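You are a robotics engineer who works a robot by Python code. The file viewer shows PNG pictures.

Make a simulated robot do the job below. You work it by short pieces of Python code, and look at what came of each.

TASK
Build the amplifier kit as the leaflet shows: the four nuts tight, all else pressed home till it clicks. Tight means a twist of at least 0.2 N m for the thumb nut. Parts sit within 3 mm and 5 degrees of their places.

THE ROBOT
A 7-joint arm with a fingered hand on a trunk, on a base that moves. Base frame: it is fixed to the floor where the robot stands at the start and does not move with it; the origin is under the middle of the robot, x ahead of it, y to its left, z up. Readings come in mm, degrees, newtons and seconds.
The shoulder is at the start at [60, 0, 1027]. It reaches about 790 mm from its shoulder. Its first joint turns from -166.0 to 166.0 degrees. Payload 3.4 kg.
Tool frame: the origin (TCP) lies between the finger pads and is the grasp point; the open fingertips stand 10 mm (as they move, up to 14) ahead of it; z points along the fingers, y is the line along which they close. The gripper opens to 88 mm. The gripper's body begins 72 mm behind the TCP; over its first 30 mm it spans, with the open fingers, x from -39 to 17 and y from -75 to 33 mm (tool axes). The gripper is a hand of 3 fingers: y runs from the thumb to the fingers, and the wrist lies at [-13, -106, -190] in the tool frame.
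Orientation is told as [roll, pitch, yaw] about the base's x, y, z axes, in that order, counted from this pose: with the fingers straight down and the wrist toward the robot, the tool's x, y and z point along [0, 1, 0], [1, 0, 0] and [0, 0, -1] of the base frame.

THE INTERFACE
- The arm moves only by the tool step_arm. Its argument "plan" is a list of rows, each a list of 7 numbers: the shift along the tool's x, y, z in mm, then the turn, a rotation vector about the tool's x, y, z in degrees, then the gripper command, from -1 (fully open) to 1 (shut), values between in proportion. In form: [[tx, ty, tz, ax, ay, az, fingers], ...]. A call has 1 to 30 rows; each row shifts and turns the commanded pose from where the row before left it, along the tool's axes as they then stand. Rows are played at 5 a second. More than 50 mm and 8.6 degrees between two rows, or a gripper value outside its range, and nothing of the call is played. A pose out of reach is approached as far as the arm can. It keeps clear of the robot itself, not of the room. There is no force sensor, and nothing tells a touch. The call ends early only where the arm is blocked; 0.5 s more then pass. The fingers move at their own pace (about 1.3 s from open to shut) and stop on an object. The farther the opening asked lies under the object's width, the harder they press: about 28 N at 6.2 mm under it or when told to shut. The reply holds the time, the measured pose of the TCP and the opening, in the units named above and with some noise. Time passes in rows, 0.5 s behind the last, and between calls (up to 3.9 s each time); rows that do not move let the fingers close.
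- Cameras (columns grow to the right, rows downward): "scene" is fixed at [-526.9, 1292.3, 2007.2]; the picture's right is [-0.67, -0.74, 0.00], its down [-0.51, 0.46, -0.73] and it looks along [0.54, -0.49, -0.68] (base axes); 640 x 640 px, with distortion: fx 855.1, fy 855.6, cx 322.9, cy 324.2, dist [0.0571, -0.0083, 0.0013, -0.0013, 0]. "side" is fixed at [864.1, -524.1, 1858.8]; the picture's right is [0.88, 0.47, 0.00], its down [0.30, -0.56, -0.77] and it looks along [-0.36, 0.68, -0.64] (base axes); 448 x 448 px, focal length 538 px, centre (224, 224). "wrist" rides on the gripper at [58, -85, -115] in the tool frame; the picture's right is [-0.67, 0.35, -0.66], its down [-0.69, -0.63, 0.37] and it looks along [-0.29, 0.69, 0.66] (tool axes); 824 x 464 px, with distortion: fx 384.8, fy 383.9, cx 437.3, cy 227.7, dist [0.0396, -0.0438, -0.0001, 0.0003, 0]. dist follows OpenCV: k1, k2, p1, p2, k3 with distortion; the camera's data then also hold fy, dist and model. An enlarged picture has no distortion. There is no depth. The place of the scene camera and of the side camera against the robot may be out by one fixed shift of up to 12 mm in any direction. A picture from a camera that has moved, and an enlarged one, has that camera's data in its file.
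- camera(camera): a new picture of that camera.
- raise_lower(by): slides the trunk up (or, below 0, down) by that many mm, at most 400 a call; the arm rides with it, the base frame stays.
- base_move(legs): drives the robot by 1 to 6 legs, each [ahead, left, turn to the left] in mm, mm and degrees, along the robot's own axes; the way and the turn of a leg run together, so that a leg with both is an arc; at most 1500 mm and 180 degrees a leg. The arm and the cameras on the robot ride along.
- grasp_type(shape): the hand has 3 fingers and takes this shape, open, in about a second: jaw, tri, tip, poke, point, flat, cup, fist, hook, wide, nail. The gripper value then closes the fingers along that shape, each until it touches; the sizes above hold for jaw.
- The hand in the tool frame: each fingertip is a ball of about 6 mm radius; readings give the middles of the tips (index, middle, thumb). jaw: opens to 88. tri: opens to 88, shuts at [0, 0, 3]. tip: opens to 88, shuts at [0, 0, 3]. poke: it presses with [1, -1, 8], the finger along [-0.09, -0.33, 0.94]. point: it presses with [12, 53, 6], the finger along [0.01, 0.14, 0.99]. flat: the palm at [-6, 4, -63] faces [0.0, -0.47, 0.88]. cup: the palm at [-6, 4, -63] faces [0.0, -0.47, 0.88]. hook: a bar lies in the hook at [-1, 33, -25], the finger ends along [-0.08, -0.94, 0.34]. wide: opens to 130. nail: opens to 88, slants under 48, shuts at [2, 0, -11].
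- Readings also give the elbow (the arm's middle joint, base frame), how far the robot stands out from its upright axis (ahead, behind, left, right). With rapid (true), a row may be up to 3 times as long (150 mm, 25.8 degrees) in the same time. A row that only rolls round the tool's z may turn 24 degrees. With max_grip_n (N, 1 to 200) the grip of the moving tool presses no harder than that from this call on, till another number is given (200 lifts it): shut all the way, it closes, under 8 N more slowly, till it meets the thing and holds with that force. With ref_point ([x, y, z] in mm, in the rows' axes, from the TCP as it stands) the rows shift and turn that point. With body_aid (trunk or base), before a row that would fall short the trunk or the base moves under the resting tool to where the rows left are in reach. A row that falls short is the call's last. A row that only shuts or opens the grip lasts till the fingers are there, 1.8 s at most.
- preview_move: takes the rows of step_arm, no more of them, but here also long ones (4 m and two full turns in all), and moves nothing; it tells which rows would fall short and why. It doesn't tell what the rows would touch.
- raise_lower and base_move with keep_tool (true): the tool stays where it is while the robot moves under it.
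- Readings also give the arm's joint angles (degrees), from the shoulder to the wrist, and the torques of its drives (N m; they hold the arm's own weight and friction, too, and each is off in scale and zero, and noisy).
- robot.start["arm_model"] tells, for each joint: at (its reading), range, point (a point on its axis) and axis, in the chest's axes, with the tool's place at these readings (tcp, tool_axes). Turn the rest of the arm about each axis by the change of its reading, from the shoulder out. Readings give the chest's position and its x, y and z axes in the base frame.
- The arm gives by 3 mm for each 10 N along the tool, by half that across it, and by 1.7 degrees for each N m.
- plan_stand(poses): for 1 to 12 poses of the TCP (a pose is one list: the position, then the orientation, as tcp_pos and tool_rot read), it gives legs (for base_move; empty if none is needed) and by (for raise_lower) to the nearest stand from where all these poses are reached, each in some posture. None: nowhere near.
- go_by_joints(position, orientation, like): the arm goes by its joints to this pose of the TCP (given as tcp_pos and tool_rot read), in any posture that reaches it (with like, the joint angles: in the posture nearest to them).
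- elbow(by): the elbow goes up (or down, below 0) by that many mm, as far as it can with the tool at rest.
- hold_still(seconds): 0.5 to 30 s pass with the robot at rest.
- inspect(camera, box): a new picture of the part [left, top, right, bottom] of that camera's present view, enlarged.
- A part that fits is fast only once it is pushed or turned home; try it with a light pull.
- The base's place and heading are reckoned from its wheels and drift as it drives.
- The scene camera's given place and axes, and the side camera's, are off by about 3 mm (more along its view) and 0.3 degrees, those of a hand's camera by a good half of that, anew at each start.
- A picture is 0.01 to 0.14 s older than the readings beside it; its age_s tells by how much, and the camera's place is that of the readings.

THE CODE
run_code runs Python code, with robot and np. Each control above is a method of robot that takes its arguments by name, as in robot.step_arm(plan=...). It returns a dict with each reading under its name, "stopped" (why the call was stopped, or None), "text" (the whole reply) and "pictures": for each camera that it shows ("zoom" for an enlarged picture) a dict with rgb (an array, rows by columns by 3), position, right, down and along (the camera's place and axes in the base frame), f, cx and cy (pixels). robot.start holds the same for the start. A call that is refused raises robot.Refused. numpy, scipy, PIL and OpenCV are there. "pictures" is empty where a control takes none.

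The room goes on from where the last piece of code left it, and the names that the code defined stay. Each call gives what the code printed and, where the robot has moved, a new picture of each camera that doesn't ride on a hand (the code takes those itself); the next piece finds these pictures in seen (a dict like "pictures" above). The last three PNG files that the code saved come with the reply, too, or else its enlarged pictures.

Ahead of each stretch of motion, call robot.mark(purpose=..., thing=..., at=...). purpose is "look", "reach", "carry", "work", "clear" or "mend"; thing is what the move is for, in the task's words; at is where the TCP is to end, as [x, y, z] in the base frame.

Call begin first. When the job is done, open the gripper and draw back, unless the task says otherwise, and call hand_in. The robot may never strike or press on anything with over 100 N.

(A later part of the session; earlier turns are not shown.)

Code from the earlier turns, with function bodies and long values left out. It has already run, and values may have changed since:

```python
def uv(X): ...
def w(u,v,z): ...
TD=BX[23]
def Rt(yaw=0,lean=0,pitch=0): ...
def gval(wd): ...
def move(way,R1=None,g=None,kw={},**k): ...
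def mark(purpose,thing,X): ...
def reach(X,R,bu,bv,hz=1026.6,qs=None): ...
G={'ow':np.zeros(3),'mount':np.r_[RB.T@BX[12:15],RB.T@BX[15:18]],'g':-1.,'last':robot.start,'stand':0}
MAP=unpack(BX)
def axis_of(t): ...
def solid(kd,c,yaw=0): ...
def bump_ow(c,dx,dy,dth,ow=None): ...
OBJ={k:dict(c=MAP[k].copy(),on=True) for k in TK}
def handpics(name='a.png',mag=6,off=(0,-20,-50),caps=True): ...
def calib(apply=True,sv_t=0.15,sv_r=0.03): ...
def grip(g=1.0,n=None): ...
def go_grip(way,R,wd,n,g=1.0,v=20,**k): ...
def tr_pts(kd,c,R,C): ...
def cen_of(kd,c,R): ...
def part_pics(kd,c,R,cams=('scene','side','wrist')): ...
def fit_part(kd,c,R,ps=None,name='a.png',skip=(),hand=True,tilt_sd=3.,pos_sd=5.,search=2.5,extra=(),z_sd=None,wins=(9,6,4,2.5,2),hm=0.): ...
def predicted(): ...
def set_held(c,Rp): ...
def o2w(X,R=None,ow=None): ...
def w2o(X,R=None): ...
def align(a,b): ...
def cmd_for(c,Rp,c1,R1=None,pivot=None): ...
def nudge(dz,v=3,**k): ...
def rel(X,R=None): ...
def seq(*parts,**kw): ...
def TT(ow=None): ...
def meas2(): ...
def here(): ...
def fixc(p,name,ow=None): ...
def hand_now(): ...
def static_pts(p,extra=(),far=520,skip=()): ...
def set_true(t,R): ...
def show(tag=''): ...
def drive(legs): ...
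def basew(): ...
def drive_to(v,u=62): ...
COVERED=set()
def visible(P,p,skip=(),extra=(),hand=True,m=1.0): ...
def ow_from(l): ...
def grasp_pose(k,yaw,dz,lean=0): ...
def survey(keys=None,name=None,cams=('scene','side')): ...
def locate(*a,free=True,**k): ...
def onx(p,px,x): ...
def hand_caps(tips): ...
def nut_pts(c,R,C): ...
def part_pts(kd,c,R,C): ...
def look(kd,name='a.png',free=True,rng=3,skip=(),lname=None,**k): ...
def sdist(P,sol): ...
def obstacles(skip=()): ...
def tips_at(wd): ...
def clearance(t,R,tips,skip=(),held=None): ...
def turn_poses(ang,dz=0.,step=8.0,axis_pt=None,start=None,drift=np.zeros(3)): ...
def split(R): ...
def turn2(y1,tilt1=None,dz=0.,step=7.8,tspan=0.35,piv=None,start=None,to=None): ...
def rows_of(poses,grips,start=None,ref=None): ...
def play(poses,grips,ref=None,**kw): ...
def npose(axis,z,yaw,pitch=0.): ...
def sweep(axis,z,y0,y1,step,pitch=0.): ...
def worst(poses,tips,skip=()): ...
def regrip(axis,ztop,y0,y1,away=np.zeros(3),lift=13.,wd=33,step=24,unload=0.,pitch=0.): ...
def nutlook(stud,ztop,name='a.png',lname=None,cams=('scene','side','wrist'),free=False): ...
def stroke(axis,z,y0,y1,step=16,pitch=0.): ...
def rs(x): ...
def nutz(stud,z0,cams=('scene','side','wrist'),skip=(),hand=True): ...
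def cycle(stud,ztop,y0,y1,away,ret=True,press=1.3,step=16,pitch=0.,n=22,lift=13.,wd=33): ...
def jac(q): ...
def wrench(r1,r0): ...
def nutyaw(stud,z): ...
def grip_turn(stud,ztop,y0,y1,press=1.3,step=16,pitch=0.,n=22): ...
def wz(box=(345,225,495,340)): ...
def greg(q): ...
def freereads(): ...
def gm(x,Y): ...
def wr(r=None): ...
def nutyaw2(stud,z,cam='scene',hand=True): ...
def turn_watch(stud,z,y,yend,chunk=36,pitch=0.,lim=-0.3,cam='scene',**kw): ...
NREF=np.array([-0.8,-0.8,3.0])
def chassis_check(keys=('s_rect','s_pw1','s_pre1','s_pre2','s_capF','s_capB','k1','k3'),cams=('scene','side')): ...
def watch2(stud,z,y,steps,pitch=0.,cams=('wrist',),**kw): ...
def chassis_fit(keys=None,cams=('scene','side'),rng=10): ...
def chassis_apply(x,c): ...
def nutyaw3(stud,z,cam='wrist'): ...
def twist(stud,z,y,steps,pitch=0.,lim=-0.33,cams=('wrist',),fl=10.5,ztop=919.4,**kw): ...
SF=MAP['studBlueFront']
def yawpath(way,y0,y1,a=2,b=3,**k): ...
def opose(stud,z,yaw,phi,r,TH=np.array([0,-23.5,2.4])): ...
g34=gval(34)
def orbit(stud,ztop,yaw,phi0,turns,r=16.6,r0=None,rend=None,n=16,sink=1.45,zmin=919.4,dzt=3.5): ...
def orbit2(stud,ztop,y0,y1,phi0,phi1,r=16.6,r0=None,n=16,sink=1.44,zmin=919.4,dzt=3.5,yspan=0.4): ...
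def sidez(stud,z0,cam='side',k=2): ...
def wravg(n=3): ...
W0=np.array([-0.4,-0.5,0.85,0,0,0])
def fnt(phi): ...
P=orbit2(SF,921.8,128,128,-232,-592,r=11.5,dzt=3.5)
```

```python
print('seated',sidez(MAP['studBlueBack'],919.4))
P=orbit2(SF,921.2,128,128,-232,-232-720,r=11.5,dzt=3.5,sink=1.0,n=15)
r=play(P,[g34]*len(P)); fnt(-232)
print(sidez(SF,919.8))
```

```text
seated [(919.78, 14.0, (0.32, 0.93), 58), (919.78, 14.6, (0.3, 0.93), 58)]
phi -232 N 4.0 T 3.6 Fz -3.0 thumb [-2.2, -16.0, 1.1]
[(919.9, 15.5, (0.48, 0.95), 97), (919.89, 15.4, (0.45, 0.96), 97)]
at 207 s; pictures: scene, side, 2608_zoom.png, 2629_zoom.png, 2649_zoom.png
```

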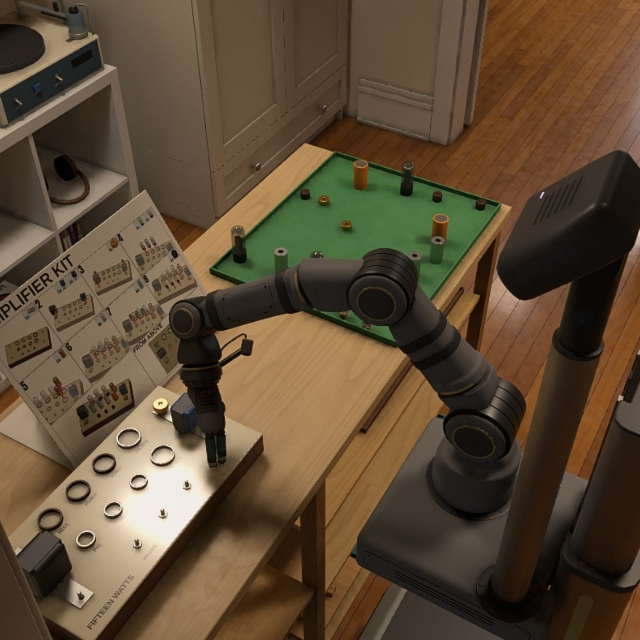

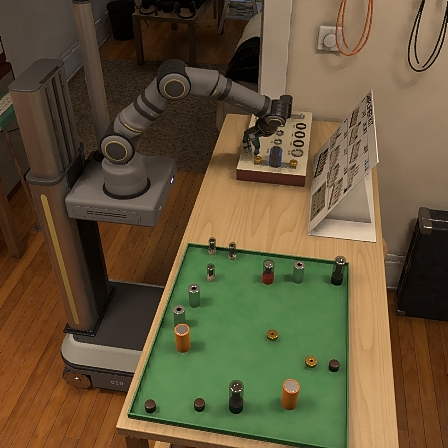

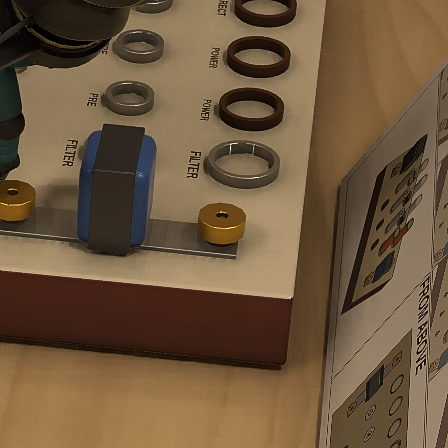

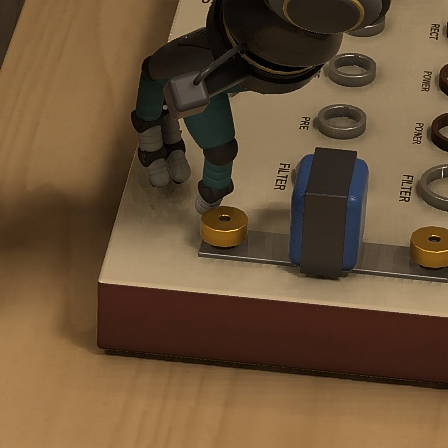

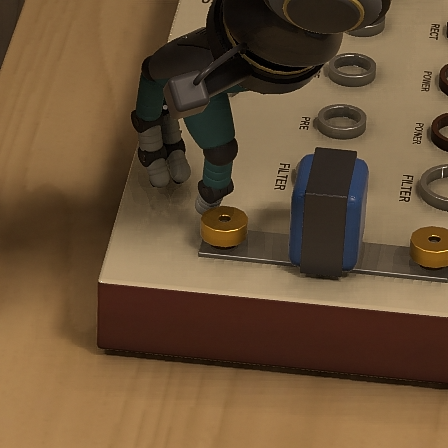

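```python
P=orbit2(SF,919.4,128,128,-232,-412,r=11.5,dzt=3.5,sink=0)
P.append(npose(SF,914.6,128))
play(P,[g34]*len(P)); show(); print(wr()-W0)
print(sidez(SF,919.8))
locate(3,extra=[solid('nut',np.r_[SF[:2],919.4])],free=False,name='loc.png')
print(nutyaw3(SF,919.4))
```

```text
t 209.8 tcp uv [516.49 703.16 916.5 ] rpy [  0.01   0.25 128.12] meas-cmd [-0.32  0.33 -1.1 ] [-0.14 -0.2   0.12] open 31.6 tips [[5.0, 23.4, 2.6], [-8.5, 23.7, 3.8], [1.2, -20.5, 1.4]] 
[ 0.44  0.16 -0.47 -0.01  0.02 -0.02]
[(919.96, 7.9, (0.26, 0.9), 61), (919.95, 6.6, (0.27, 0.9), 61)]
locate: tcp uv [516.62 702.14 915.77] rpy [  0.     0.25 128.37] shift [ 0.12 -1.03 -0.73] rot [ 0.   -0.    0.26] (0.1, 0.9) n 40 sd [0.06 0.35 0.36] ('true-cmd', array([-0.2 , -0.7 , -1.83]))
(2.5, 0.158, 0.089, array([[[127, 111,  89],
        [126, 110,  88],
        [126, 110,  88],
        ...,
        [107,  97,  77],
        [106,  96,  76],
        [104,  95,  74]],

       [[127, 111,  90],
        [127, 111,  89],
        [127, 111,  89],
        ...,
        [113, 103,  84],
        [111, 101,  81],
        [110,  99,  80]],

       [[127, 111,  90],
        [128, 112,  91],
        [129, 112,  90],
        ...,
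        [117, 106,  88],
        [115, 104,  85],
        [114, 103,  84]],

       ...,

       [[134, 124, 107],
        [135, 124, 107],
        [135, 124, 107],
        ...,
        [ 76,  72,  61],
        [ 85,  83,  70],
        [ 76,  75,  61]],

       [[134, 123, 106],
        [135, 124, 107],
        [135, 124, 107],
        ...,
        [ 66,  63,  51],
        [ 80,  79,  66],
        [ 78,  77,  63]],

       [[134, 123, 107],
        [135, 124, 108],
        [135, 124, 108],
        ...,
        [ 58,  54,  42],
        [ 76,  74,  61],
        [ 81,  80,  66]]], shape=(400, 400, 3), dtype=uint8))
at 210 s; pictures: scene, side, loc.png
```

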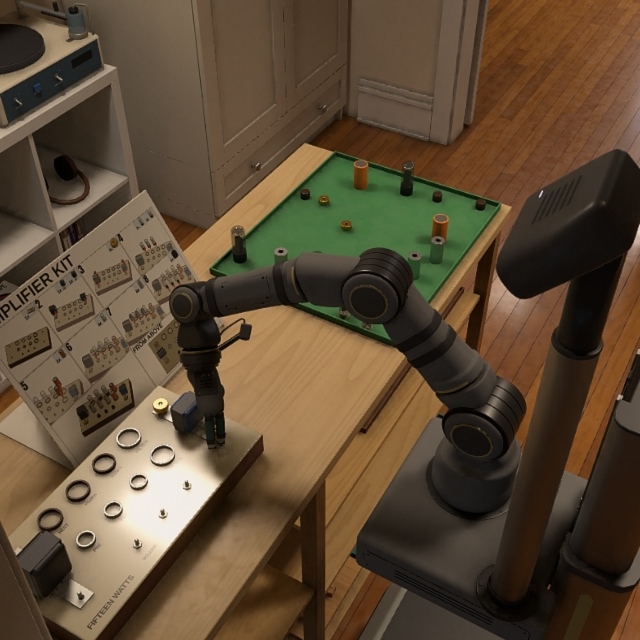

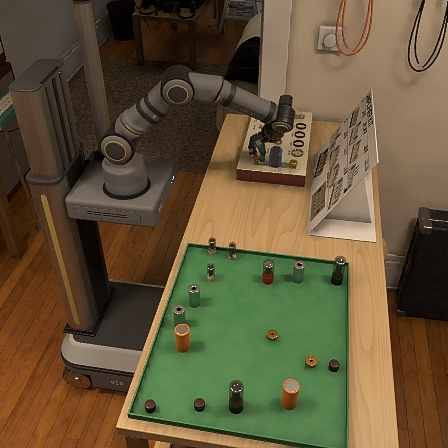

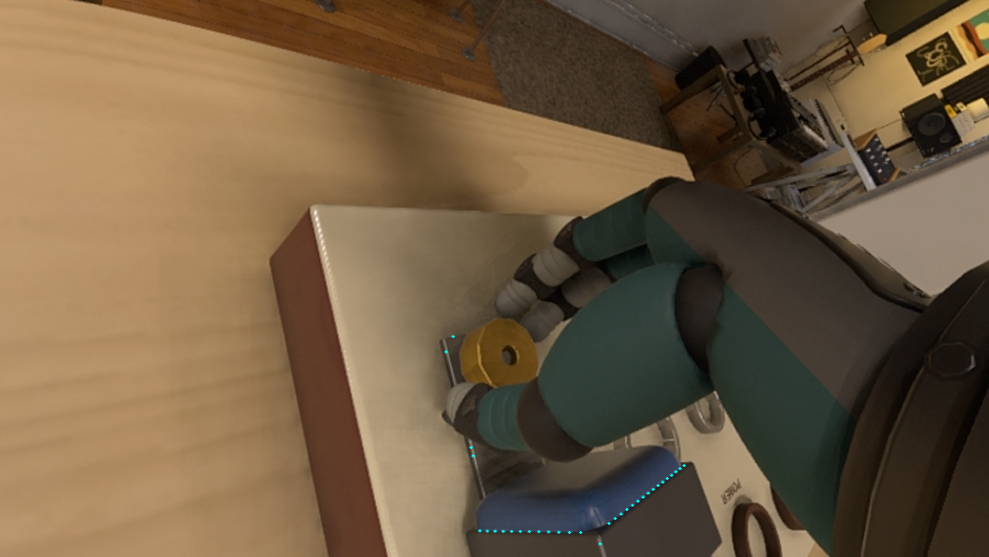

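```python
P=[npose(SF,915.4,128)]*2
play(P,[g34,1.0],max_grip_n=200); show(); print(wr()-W0)
print(nutyaw3(SF,919.4)[:3])
r=twist(SF,915.4,128,[14,12])
print(r if not isinstance(r,tuple) else r[:2])
```

```text
t 211.2 tcp uv [515.44 702.77 916.21] rpy [  0.12   0.23 128.18] meas-cmd [-1.37 -0.06 -2.19] [-0.23 -0.13  0.18] open 19.6 tips [[2.1, 13.6, 2.6], [-10.6, 14.7, 2.8], [0.8, -15.2, 2.5]] 
[ 5.01  1.99  1.29  0.01 -0.01 -0.02]
(1.5, 0.161, 0.093)
114 F,M [ 5.03  1.2   0.85  0.01 -0.01 -0.1 ] [('wrist', 18.0, 0.149, 0.079)] 16.0 [[5.7, 13.4, 3.7], [-8.8, 14.8, 3.3], [-0.6, -14.9, 2.9]] 
102 F,M [ 6.28  1.29  0.99  0.   -0.01 -0.15] [('wrist', 5.8, 0.168, 0.096)] 14.9 [[3.6, 13.5, 3.4], [-8.8, 14.8, 3.3], [0.7, -15.4, 2.1]] 
102
at 213 s; pictures: scene, side, a.png
```

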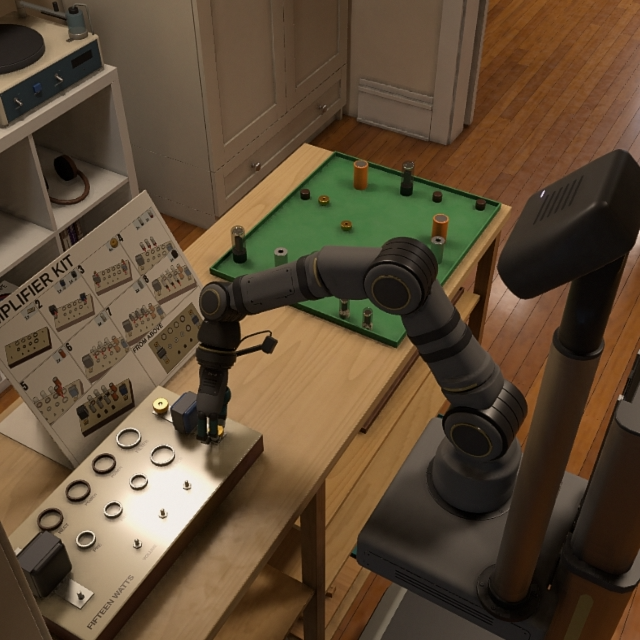

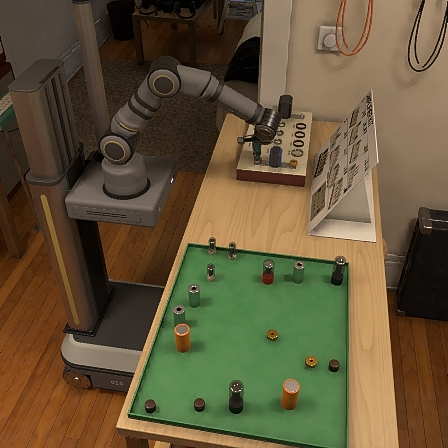

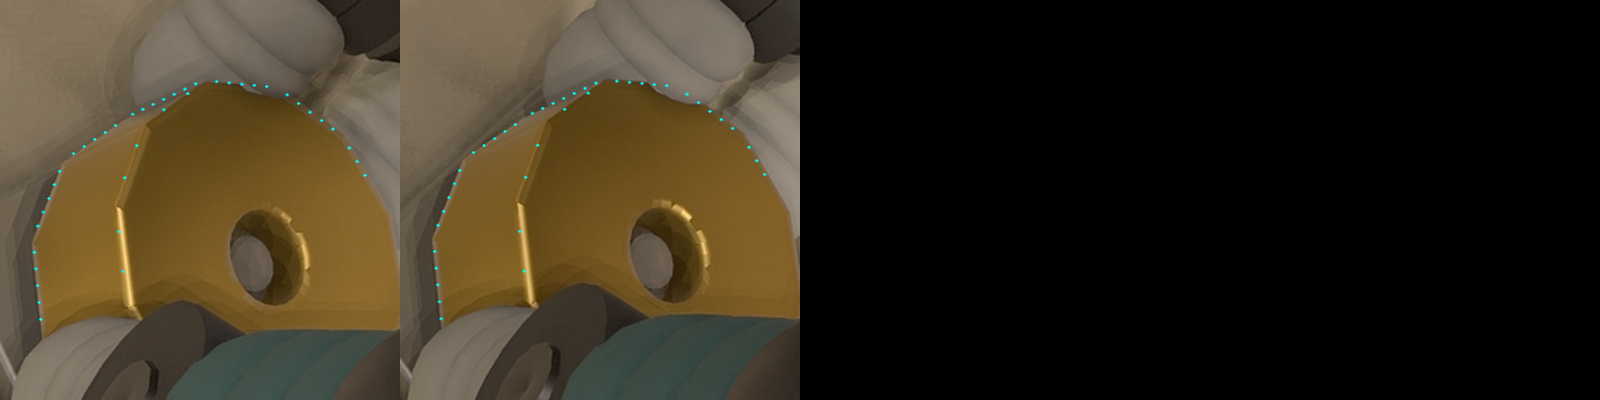

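```python
y=twist(SF,915.4,102,[14,12,10])
print(y)
```

```text
88 F,M [ 7.77  0.69  0.31 -0.01 -0.01 -0.18] [('wrist', 26.4, 0.155, 0.084)] 14.5 [[3.5, 12.8, 2.7], [-9.2, 15.2, 4.3], [-0.9, -14.5, 1.9]] 
76 F,M [ 9.18 -0.27  0.52 -0.01 -0.01 -0.23] [('wrist', 22.0, 0.161, 0.077)] 14.4 [[5.1, 11.1, 2.8], [-9.5, 14.6, 3.9], [-3.8, -14.6, 2.8]] 
66 F,M [ 4.79 -0.04  0.9  -0.01 -0.02 -0.21] [('wrist', 18.8, 0.141, 0.079)] 14.1 [[8.3, 11.5, 3.2], [-9.3, 14.4, 2.6], [-3.8, -14.6, 2.8]] 
66
at 215 s; pictures: scene, side, a.png
```

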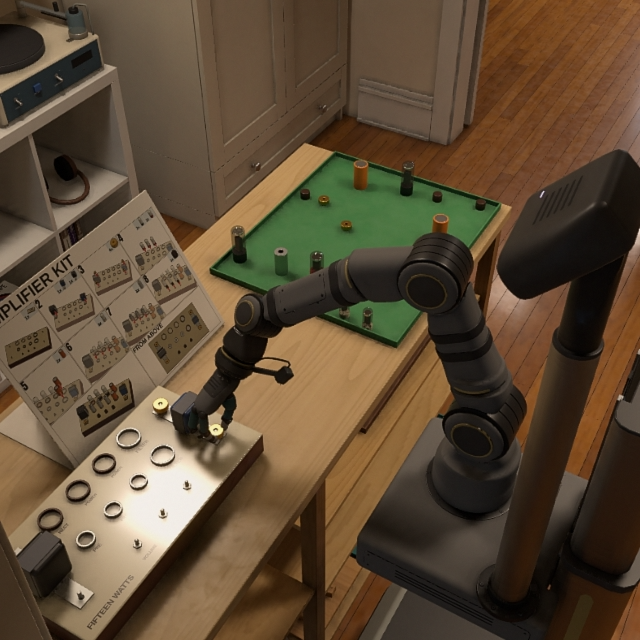

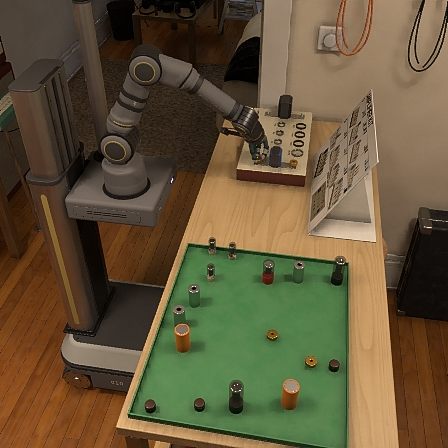

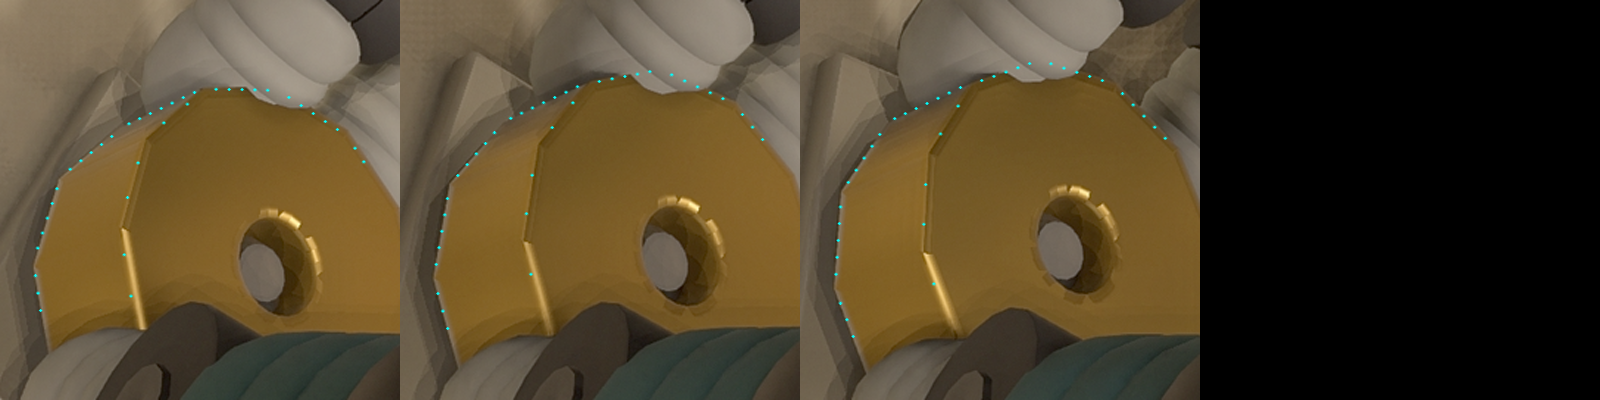

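```python
P=[G['cmd']]+sweep(SF,915.4,66,118,18)
play(P+[P[-1]],[g34]*len(P)+[1.0],ref=NREF); show(); print(wr()-W0)
print(nutyaw3(SF,919.4)[:3])
y=twist(SF,915.4,118,[18,10,8])
print(y)
```

```text
t 219.3 tcp uv [517.34 704.28 916.98] rpy [  0.32   0.34 118.09] meas-cmd [ 0.49  1.25 -1.42] [-0.46 -0.02  0.09] open 16.6 tips [[3.6, 15.1, 3.2], [-10.8, 13.0, 2.7], [-0.1, -15.1, 2.1]] 
[-1.43 -1.08  0.31 -0.    0.02  0.03]
(19.2, 0.16, 0.083)
100 F,M [ 1.7  -0.28  2.1  -0.    0.   -0.04] [('wrist', 19.5, 0.188, 0.097)] 15.3 [[3.9, 13.8, 2.8], [-9.9, 14.2, 3.3], [-5.2, -15.3, 2.2]] 
90 F,M [ 2.22 -0.01  1.14 -0.01 -0.01 -0.26] [('wrist', 17.6, 0.169, 0.09)] 14.3 [[4.8, 13.3, 3.4], [-9.9, 14.2, 3.3], [-6.5, -14.6, 1.5]] 
82 F,M [ 2.38  0.34  1.19 -0.01 -0.01 -0.33] [('wrist', 13.1, 0.16, 0.087)] 13.9 [[4.8, 13.3, 3.4], [-9.9, 14.2, 3.3], [-6.5, -14.6, 1.5]] 
82
at 222 s; pictures: scene, side, a.png
```

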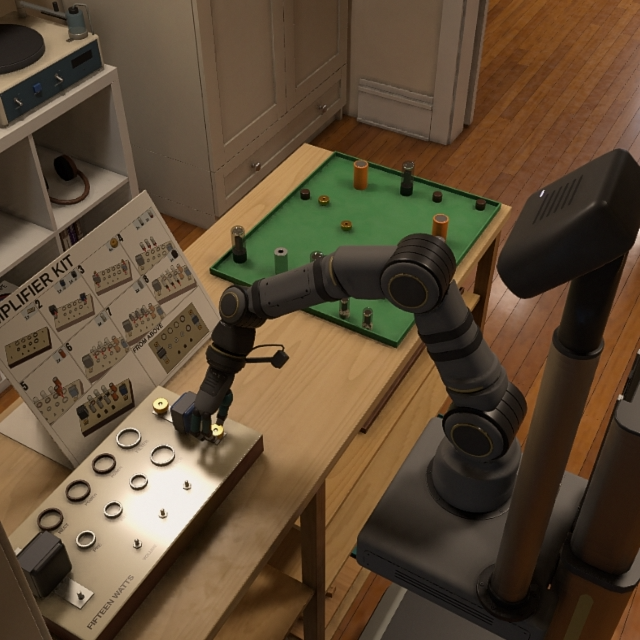

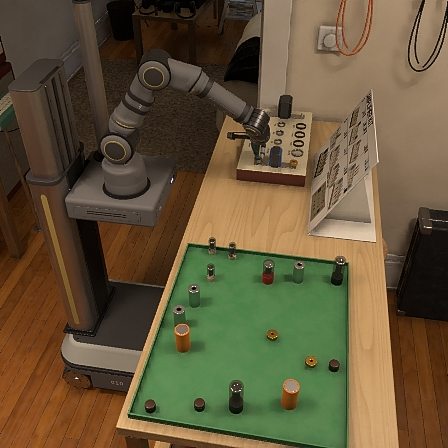

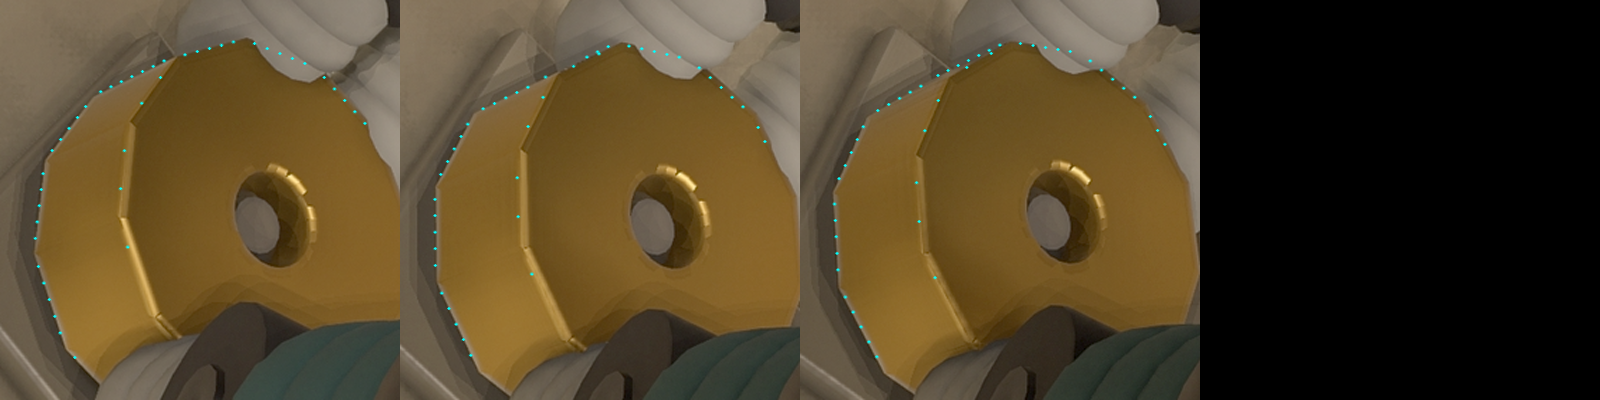

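```python
y=twist(SF,915.4,82,[8],lim=-0.6)
print(wr()-W0)
print(chassis_fit(rng=0))
```

```text
74 F,M [-8.29  1.05  1.9   0.    0.02 -0.03] [('wrist', 8.4, 0.157, 0.081)] 13.0 [[12.2, 13.3, 3.7], [-10.2, 10.6, 1.3], [-2.5, -12.7, 1.0]] 
[-7.89  1.55  1.05  0.    0.02 -0.03]
chassis shift u,v,yaw [ 0.02  0.03 -0.01] (0.4, 0.85)
(array([ 0.02,  0.03, -0.01]), array([ 255.22, 1034.19,  908.13]))
at 223 s; pictures: scene, side, a.png, ch.png
```

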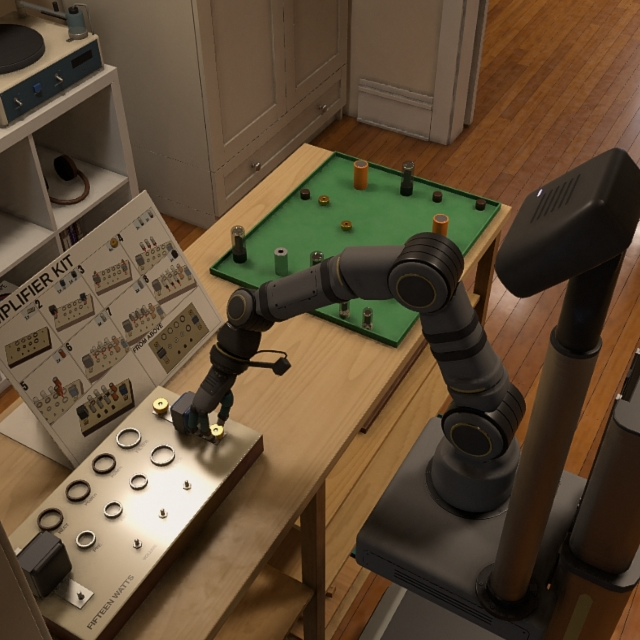

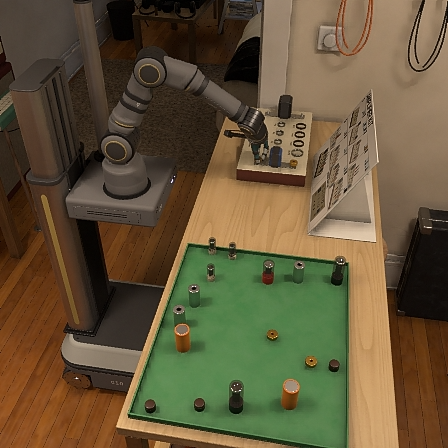

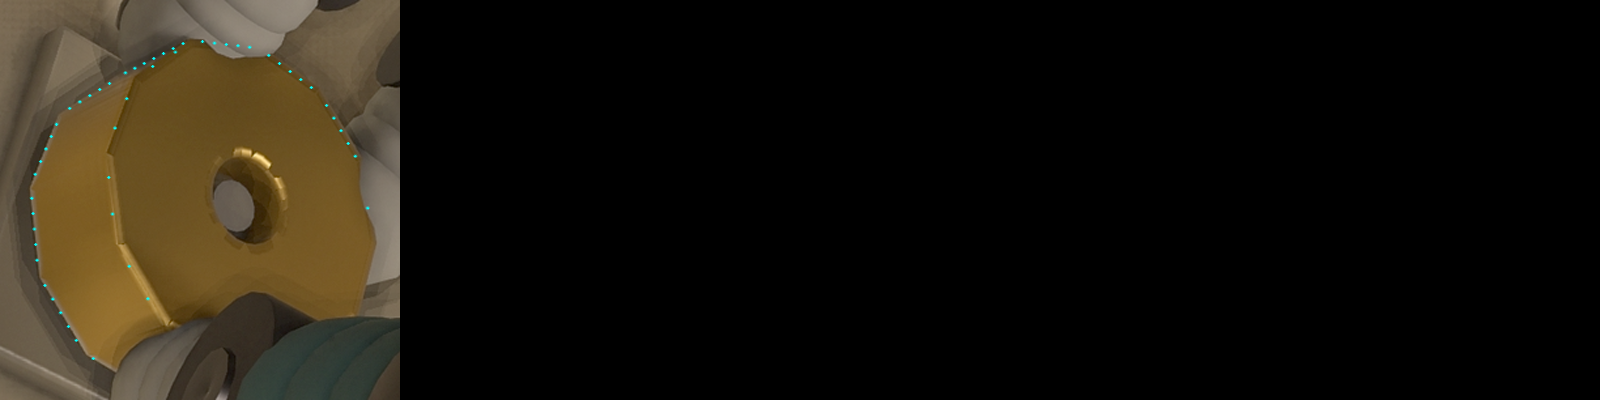

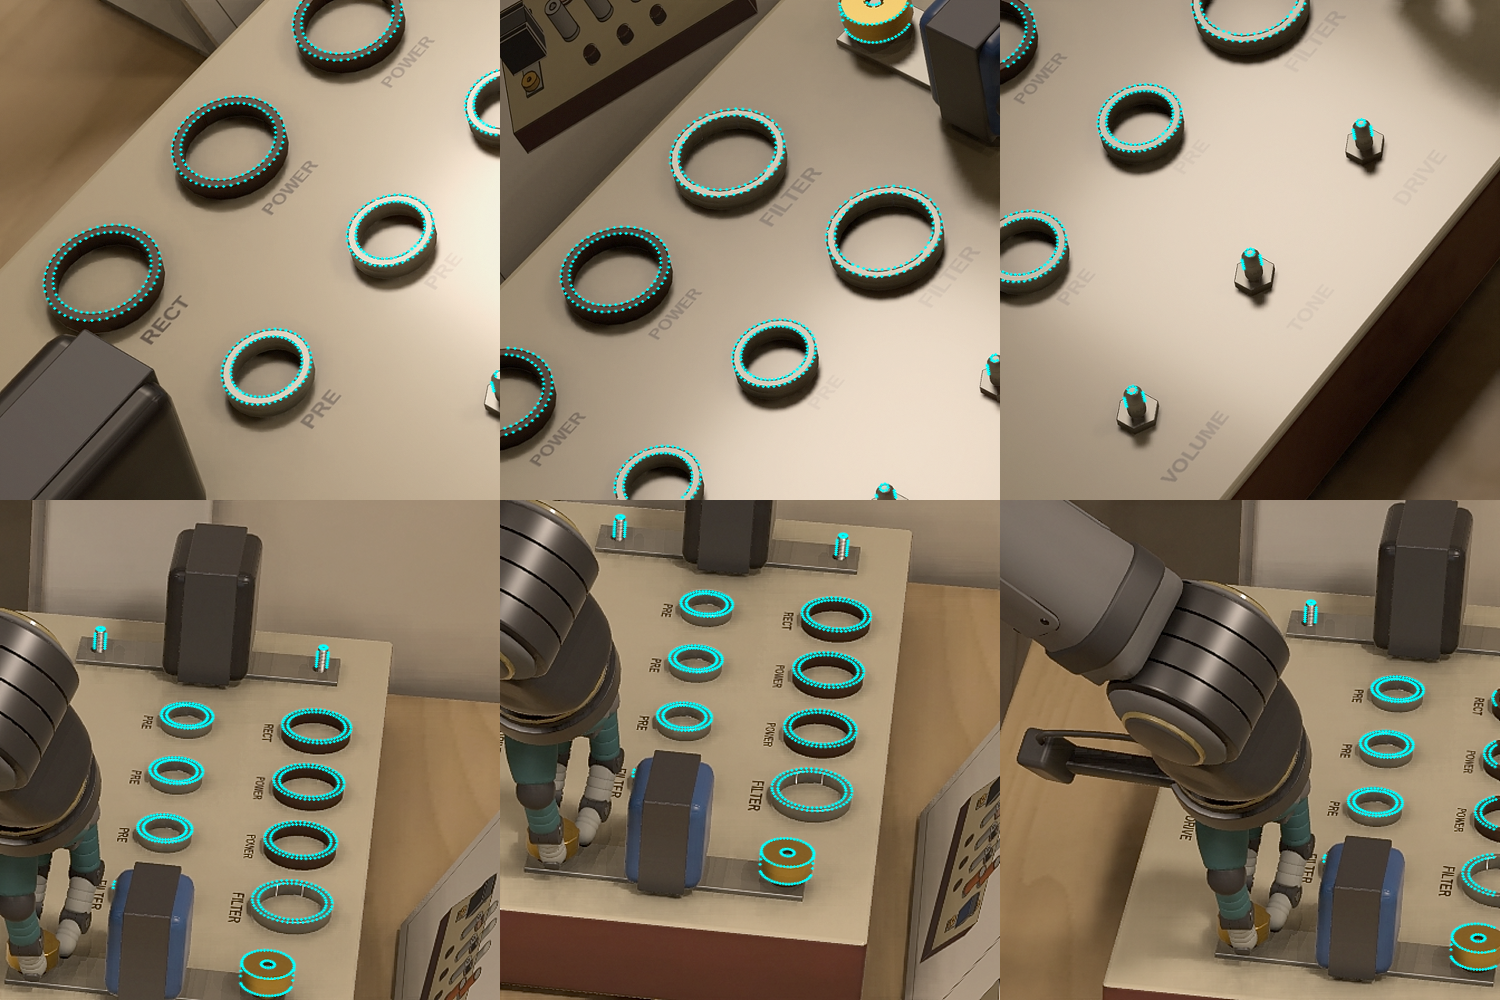

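```python
OBJ['nutBF']=dict(OBJ['nutBB']); OBJ['nutBF']['c']=np.r_[SF[:2],919.4]; OBJ['nutBF']['yaw']=8.4
print(OBJ['nutBB']); print({k:(np.round(uv(v['c']),1),v['on']) for k,v in OBJ.items()}); print(COVERED)
survey(name='a.png')
for bv in (440,400,360,320):
    print(bv,[(y,reach(*grasp_pose('nut2',y,-2),62,bv)) for y in (-40,0,40,70)])
```

```text
{'c': array([375.7 , 866.08, 919.45]), 'on': True, 'fixed': True}
{'capA': (array([ 682.1, -122.2,  919.1]), True), 'capB': (array([433.6, -18.4, 919.1]), True), 'sh1': (array([677.9, 240.1, 911.1]), True), 'sh2': (array([431.8, 116.3, 911.1]), True), 'sh3': (array([411.4,  45.4, 911.1]), True), 'nut1': (array([722.2, -18. , 871.2]), True), 'nut2': (array([630.9,  41.8, 871.2]), True), 'nut3': (array([525.7,  50.5, 871.2]), False), 'knob1': (array([772.5, -18.7, 874.2]), True), 'knob2': (array([ 500.5, -161.3,  874.2]), True), 'knob3': (array([ 401.8, -181.1,  874.2]), True), 'pwA': (array([ 574.9, -150.6,  880.2]), True), 'pwB': (array([776.9, 249. , 880.2]), True), 'red': (array([601.7, 223.8, 880.2]), True), 't1': (array([497.9, 295.9, 868.7]), True), 't2': (array([441.1, 306.7, 868.7]), True), 't3': (array([456.3, 205.2, 868.7]), True), 'black': (array([ 577.9, 1031.7,  905. ]), True), 'blue': (array([573.9, 702.6, 905.1]), True), 'nutBB': (array([631.9, 701.4, 919.4]), True), 'nutBF': (array([517.9, 702.7, 919.4]), True)}
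{'studBlueBack'}
[('capA', [0.93, 0.97]), ('capB', [0.7, 0.99]), ('sh1', [0.96, 0.98]), ('sh2', [0.15, 0.98]), ('sh3', [0.09, 0.95]), ('nut1', [0.98, 0.98]), ('nut2', [0.98, 0.98]), ('knob1', [1.0, 1.0]), ('knob2', [0.98, 1.0]), ('knob3', [1.0, 1.0]), ('pwA', [0.98, 1.0]), ('pwB', [0.95, 0.98]), ('red', [0.19, 0.98]), ('t1', [0.86, 0.98]), ('t2', [0.69, 0.98]), ('t3', [0.05, 0.94]), ('nutBB', [0.69, 0.96]), ('nutBF', [0.68, 1.0])]
440 [(-40, (array([ 25.61,  80.15, -29.52,  13.83,  -5.24,  82.06,  95.08]), np.float64(47.93950799729276))), (0, (array([ 27.69,  79.43, -26.47,  14.28,  -3.97,  68.29,  58.42]), np.float64(4.383597362145052))), (40, (array([ 29.13,  60.52, -17.93,  48.97,  10.72,  38.1 ,   6.19]), np.float64(0.0395932143546358))), (70, (array([ 41.74,  63.51,  -1.38,  41.66,  20.15,  44.05, -36.65]), np.float64(0.05244519465610412)))]
400 [(-40, (array([ 22.32,  79.93, -29.77,  13.85,  -4.7 ,  86.67,  97.25]), np.float64(35.37397224770599))), (0, (array([ 16.8 ,  68.02, -31.52,  38.57,  -1.91,  60.04,  61.43]), np.float64(0.06767090692922097))), (40, (array([ 22.19,  53.78, -20.75,  62.  ,  10.47,  32.97,   9.14]), np.float64(0.02379217257960095))), (70, (array([ 38.35,  54.13,  -1.38,  58.44,  20.7 ,  36.12, -36.16]), np.float64(0.025397569473114022)))]
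360 [(-40, (array([ 18.97,  79.75, -29.27,  13.88,  -4.83,  91.  ,  99.75]), np.float64(24.232856096121605))), (0, (array([  8.43,  62.21, -34.42,  51.47,  -1.85,  56.24,  64.78]), np.float64(0.03895038106865545))), (40, (array([ 15.05,  49.01, -23.77,  71.45,   9.52,  29.62,  13.2 ]), np.float64(0.01794621029992505))), (70, (array([ 34.6 ,  47.62,  -1.56,  69.87,  20.29,  30.47, -33.85]), np.float64(0.01748929584989792)))]
320 [(-40, (array([ 15.41,  79.64, -29.22,  13.94,  -4.42,  95.01, 102.43]), np.float64(14.5885624428411))), (0, (array([  1.22,  58.46, -36.34,  59.83,  -2.47,  54.68,  68.51]), np.float64(0.030099787719970024))), (40, (array([  7.49,  45.52, -27.08,  78.77,   8.13,  27.44,  18.12]), np.float64(0.016462950433814887))), (70, (array([ 30.21,  42.52,  -2.2 ,  78.69,  19.18,  25.99, -30.14]), np.float64(0.014049593949587491)))]
at 223 s; pictures: a.png
```

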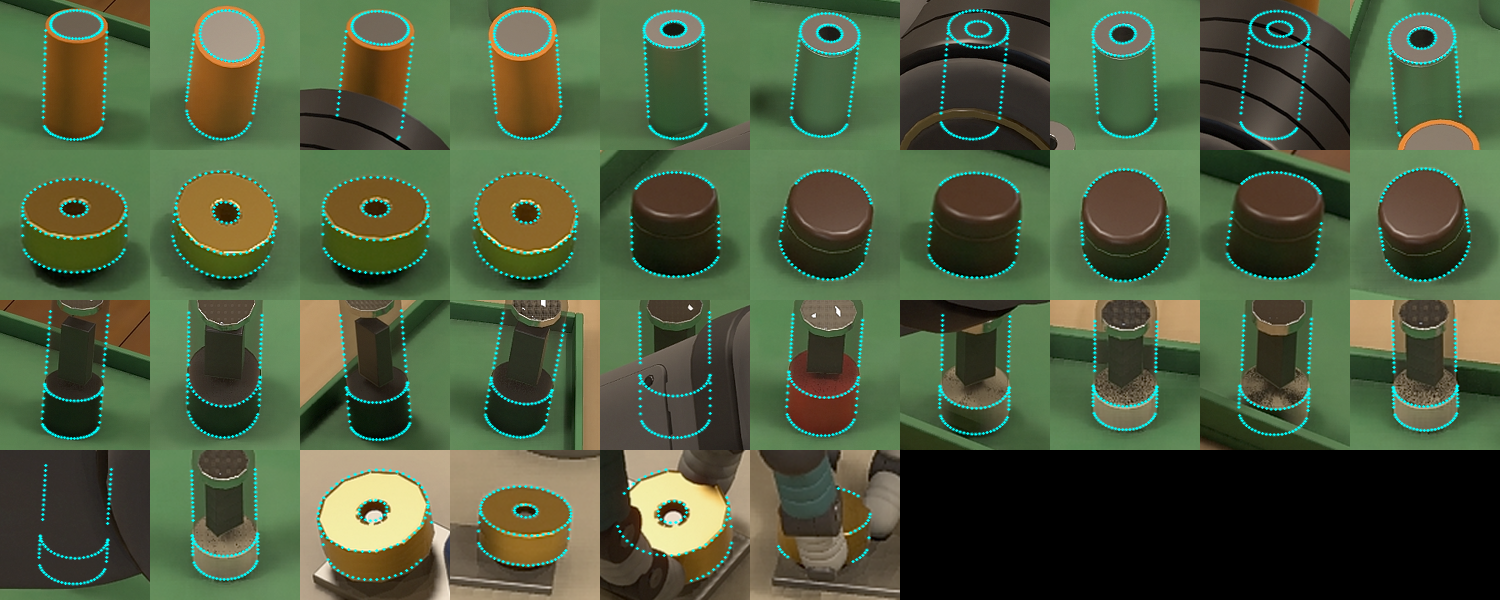

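```python
from scipy.spatial.transform import Rotation as Rot_
RB0=np.array([[0,1,0],[1,0,0],[0,0,-1.]]).T
def rpy_of(R): return Rot_.from_matrix(R@RB0.T).as_euler('xyz',degrees=True)
print(rpy_of(G['cmd'][1]),G['last']['tool_rot'], basew())
VD=w(0,1,0)-w(0,0,0); UD=w(1,0,0)-w(0,0,0)
def can(X,R,bv):
    b=basew()
    t,Ro=w2o(X+VD*(b[1]-bv),R)
    r=robot.plan_stand(poses=[list(map(float,np.r_[t,rpy_of(Ro)]))])
    return r
r=can(*grasp_pose('nut2',0,-2),420); print(r['text'], {k:v for k,v in r.items() if k not in('text','pictures')})
print(grasp_pose('nut2',0,-2), Rt(0))
```

```text
[ 0.    0.   92.19] [-0.1, 0.1, 92.1] [ 64.52 553.39  -0.07]
legs: [[0.0, -225.0, 0.0]]
by: 0.0 {'stopped': None, 'legs': [[0.0, -225.0, 0.0]], 'by': 0.0}
(array([585.26, 241.5 , 869.23]), array([[-0.32,  0.95,  0.  ],
       [ 0.95,  0.32,  0.  ],
       [ 0.  ,  0.  , -1.  ]])) [[-0.32  0.95  0.  ]
 [ 0.95  0.32  0.  ]
 [ 0.    0.   -1.  ]]
at 223 s; pictures: scene, side
```

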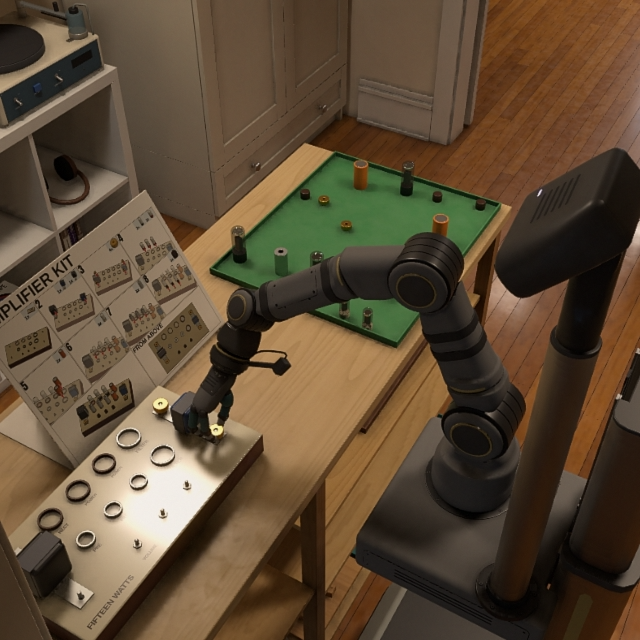

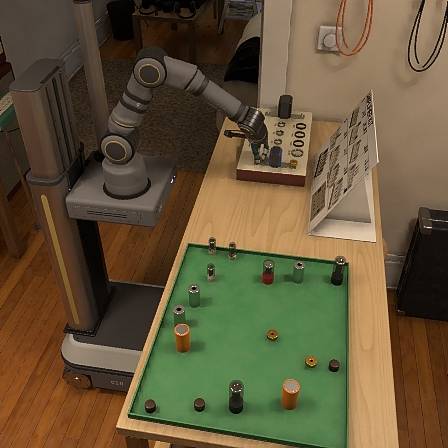

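```python
X,R=here()
print(G['last']['joint_angles'] if 'joint_angles' in G['last'] else [k for k in G['last']])
print(reach(X,R,64.5,553.4)); print(reach(uv(X),R,64.5,553.4))
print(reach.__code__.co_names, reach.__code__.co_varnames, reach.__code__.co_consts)
print(robot.start['arm_model'])
```

```text
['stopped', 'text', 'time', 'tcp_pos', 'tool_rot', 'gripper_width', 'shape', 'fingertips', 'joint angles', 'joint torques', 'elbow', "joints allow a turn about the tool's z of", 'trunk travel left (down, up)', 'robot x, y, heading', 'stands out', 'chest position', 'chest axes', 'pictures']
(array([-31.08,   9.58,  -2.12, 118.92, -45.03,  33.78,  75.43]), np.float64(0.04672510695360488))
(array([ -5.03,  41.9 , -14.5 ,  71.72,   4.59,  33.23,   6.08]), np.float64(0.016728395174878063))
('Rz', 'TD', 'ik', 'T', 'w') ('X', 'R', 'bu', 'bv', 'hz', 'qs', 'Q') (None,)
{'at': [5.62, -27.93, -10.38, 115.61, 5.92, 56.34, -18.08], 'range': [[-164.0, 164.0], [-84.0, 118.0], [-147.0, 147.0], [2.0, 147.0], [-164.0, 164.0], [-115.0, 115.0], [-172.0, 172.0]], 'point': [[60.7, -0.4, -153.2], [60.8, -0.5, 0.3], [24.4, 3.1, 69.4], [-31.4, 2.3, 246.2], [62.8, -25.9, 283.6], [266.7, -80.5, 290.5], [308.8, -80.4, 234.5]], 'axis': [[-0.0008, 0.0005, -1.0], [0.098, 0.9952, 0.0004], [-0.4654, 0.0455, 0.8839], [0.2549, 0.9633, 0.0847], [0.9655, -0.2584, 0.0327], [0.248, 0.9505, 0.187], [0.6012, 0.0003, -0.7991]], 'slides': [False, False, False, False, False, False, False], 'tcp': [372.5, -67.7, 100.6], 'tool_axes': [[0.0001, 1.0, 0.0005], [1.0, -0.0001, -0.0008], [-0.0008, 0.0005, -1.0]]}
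at 223 s; pictures: none, as the robot has not moved
```

```python
AM=robot.start['arm_model']
_P=np.array(AM['point']);_A=np.array(AM['axis']);_A/=np.linalg.norm(_A,axis=1)[:,None];_Q0=np.array(AM['at']);_RG=np.array(AM['range'])
_T=np.array(AM['tcp']);_R=np.array(AM['tool_axes']).T
def fk7(q,elb=False):
    R=np.eye(3);t=np.zeros(3);pts=[]
    for i in range(7):
        pts.append(R@_P[i]+t)
        Ri=Rot_.from_rotvec(_A[i]*np.radians(q[i]-_Q0[i])).as_matrix()
        t=R@(_P[i]-Ri@_P[i])+t; R=R@Ri
    return (R@_T+t,R@_R,pts) if elb else (R@_T+t,R@_R)
from scipy.optimize import least_squares as lsq_
def ik7(X,R,bu,bv,hz=1027.,q0=None):
    Rc=Rot_.from_euler('z',TD,degrees=True).as_matrix()
    Xc=Rc.T@(X-w(bu,bv,hz)); Rc2=Rc.T@R
    best=None
    az=-np.degrees(np.arctan2(Xc[1],Xc[0]-60))
    yw=np.degrees(np.arctan2(Rc2[1,1],Rc2[0,1]))
    for q in ([q0] if q0 is not None else [[az,40,0,70,0,60,np.clip(-(yw+az),-170,170)],[az,60,0,40,0,60,0]]):
        q=np.array(q,float)
        def f(x):
            t,Rr=fk7(x); return np.r_[t-Xc,200*Rot_.from_matrix(Rr@Rc2.T).as_rotvec(),0.02*x[2],0.002*x[4]]
        s=lsq_(f,np.clip(q,_RG[:,0]+1,_RG[:,1]-1),bounds=(_RG[:,0],_RG[:,1]))
        e=np.linalg.norm(s.fun[:6])
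        if best is None or e<best[1]: best=(np.round(s.x),round(e,1))
        if e<0.5: break
    return best
print(G['last']['joint angles'],G['last']['chest position'],G['last']['robot x, y, heading'])
print(ik7(X,R,64.5,553.4))
for bv in (440,400,360,320):
    print(bv,[(y,ik7(*grasp_pose('nut2',y,-2),62,bv)[0][3],ik7(*grasp_pose('nut2',y,-2),62,bv)[1]) for y in (-40,0,40,70)])
```

```text
[-1.3, 18.1, 6.1, 108.8, 45.8, 47.3, -97.5] [-116.5, 542.8, 1027.8] [-115.5, 544.5, 18.0]
(array([ -7.,  18.,   0., 109.,  48.,  48., -99.]), np.float64(0.0))
440 [(-40, np.float64(54.0), np.float64(0.0)), (0, np.float64(14.0), np.float64(0.2)), (40, np.float64(14.0), np.float64(47.0)), (70, np.float64(14.0), np.float64(82.9))]
400 [(-40, np.float64(66.0), np.float64(0.0)), (0, np.float64(49.0), np.float64(0.0)), (40, np.float64(14.0), np.float64(27.4)), (70, np.float64(14.0), np.float64(63.7))]
360 [(-40, np.float64(75.0), np.float64(0.0)), (0, np.float64(64.0), np.float64(0.0)), (40, np.float64(14.0), np.float64(8.8)), (70, np.float64(14.0), np.float64(45.4))]
320 [(-40, np.float64(83.0), np.float64(0.0)), (0, np.float64(74.0), np.float64(0.0)), (40, np.float64(38.0), np.float64(0.0)), (70, np.float64(14.0), np.float64(28.0))]
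at 223 s; pictures: none, as the robot has not moved
```

```python
COVERED.add('studBlueFront')
SK=MAP['studBlackFront']; SB=MAP['studBlackBack']
for bv in (760,820,880):
    print('front',bv,[(y,ik7(*o2w(*npose(SK,915,y)),62,bv)) for y in (138,62)])
for bv in (860,920,980):
    print('back',bv,[(y,ik7(*o2w(*npose(SB,915,y)),62,bv)) for y in (105,42)])
t0,R0=here()
mark('clear','thumb nut',t0+[0,0,70])
g40=gval(44)
seq(('g',g34),dict(way=[t0+[0,0,70],w(631,205,1000)],R1=Rt(-10),g=g40,rspan=(0.15,1),gspan=(0.3,0.6)))
Xg,Rg=grasp_pose('nut2',-10,-2)
mark('reach','thumb nut',Xg)
drive_to(390)
locate(12,name='loc.png')
print(basew())
```

```text
front 760 [(138, (array([ -24.,   49.,    0.,   59.,   33.,   89., -120.]), np.float64(0.0))), (62, (array([-26.,  20.,   0., 105.,  43.,  31., -69.]), np.float64(0.0)))]
front 820 [(138, (array([ -17.,   43.,    0.,   69.,   31.,   89., -127.]), np.float64(0.0))), (62, (array([-18.,  16.,   0., 111.,  48.,  34., -80.]), np.float64(0.0)))]
front 880 [(138, (array([ -11.,   40.,    0.,   75.,   29.,   90., -134.]), np.float64(0.0))), (62, (array([ -9.,  13.,   0., 115.,  50.,  39., -90.]), np.float64(0.0)))]
back 860 [(105, (array([  -7.,   64.,    0.,   33.,   36.,   89., -100.]), np.float64(0.0))), (42, (array([-11.,  33.,   0.,  86.,  34.,  33., -55.]), np.float64(0.0)))]
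back 920 [(105, (array([  -1.,   61.,    0.,   38.,   36.,   91., -106.]), np.float64(0.0))), (42, (array([ -4.,  31.,   0.,  89.,  39.,  36., -65.]), np.float64(0.0)))]
back 980 [(105, (array([   5.,   62.,    0.,   36.,   34.,   95., -111.]), np.float64(0.0))), (42, (array([  4.,  31.,   0.,  89.,  42.,  40., -73.]), np.float64(0.0)))]
locate: tcp uv [630.46  42.93 998.82] rpy [ 0.07  0.07 -9.77] shift [-2.83 -0.55  0.3 ] rot [ 0.06 -0.   -0.11] (0.3, 0.9) n 480 sd [0.11 0.18 0.11] 
[ 62.75 390.91  -0.12]
at 229 s; pictures: scene, side, loc.png
```

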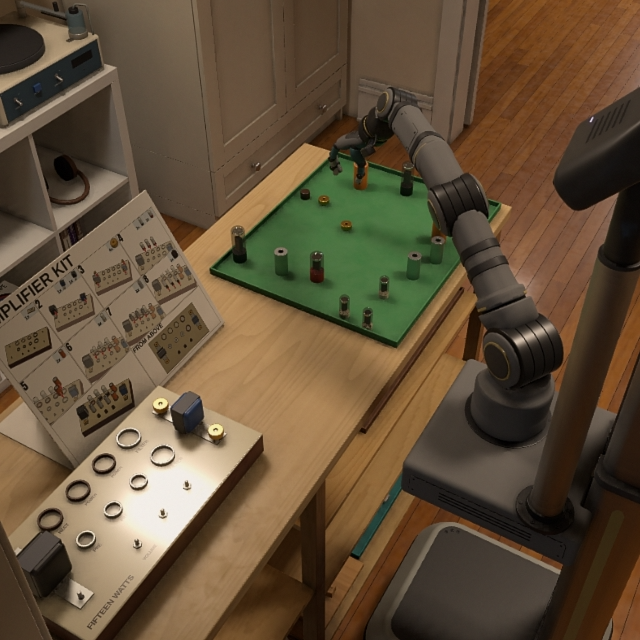

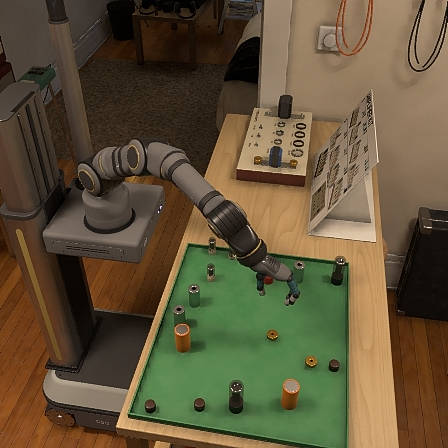

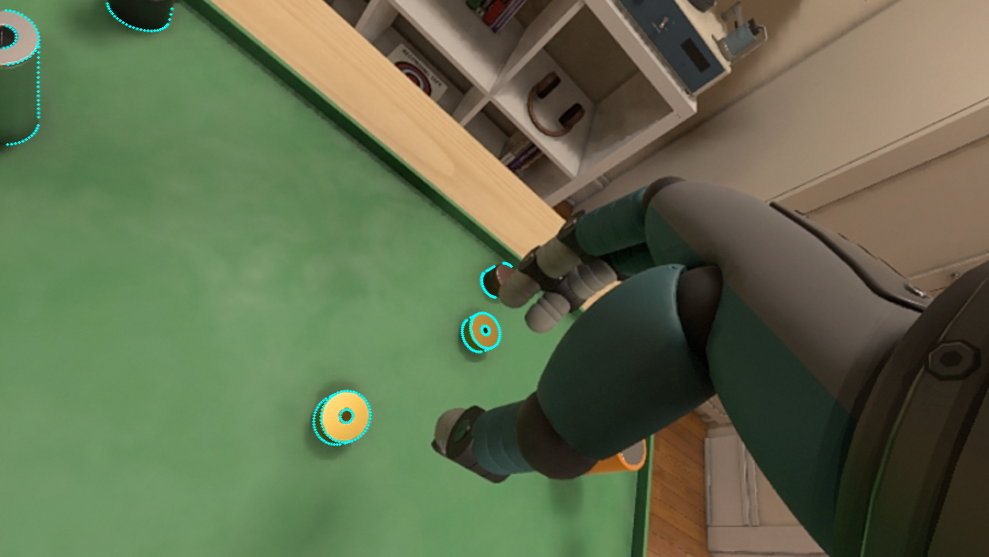

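```python
move([Xg+[0,0,5]],Rg)
locate(4,name='loc.png')
print(uv(Xg))
```

```text
locate: tcp uv [631.32  42.78 874.05] rpy [ 0.    0.1  -9.73] shift [-0.21 -0.2  -0.09] rot [-0. -0. -0.] (0.55, 0.74) n 113 sd [0.37 0.15 0.49] 
[631.82  42.41 869.23]
at 231 s; pictures: scene, side, loc.png
```

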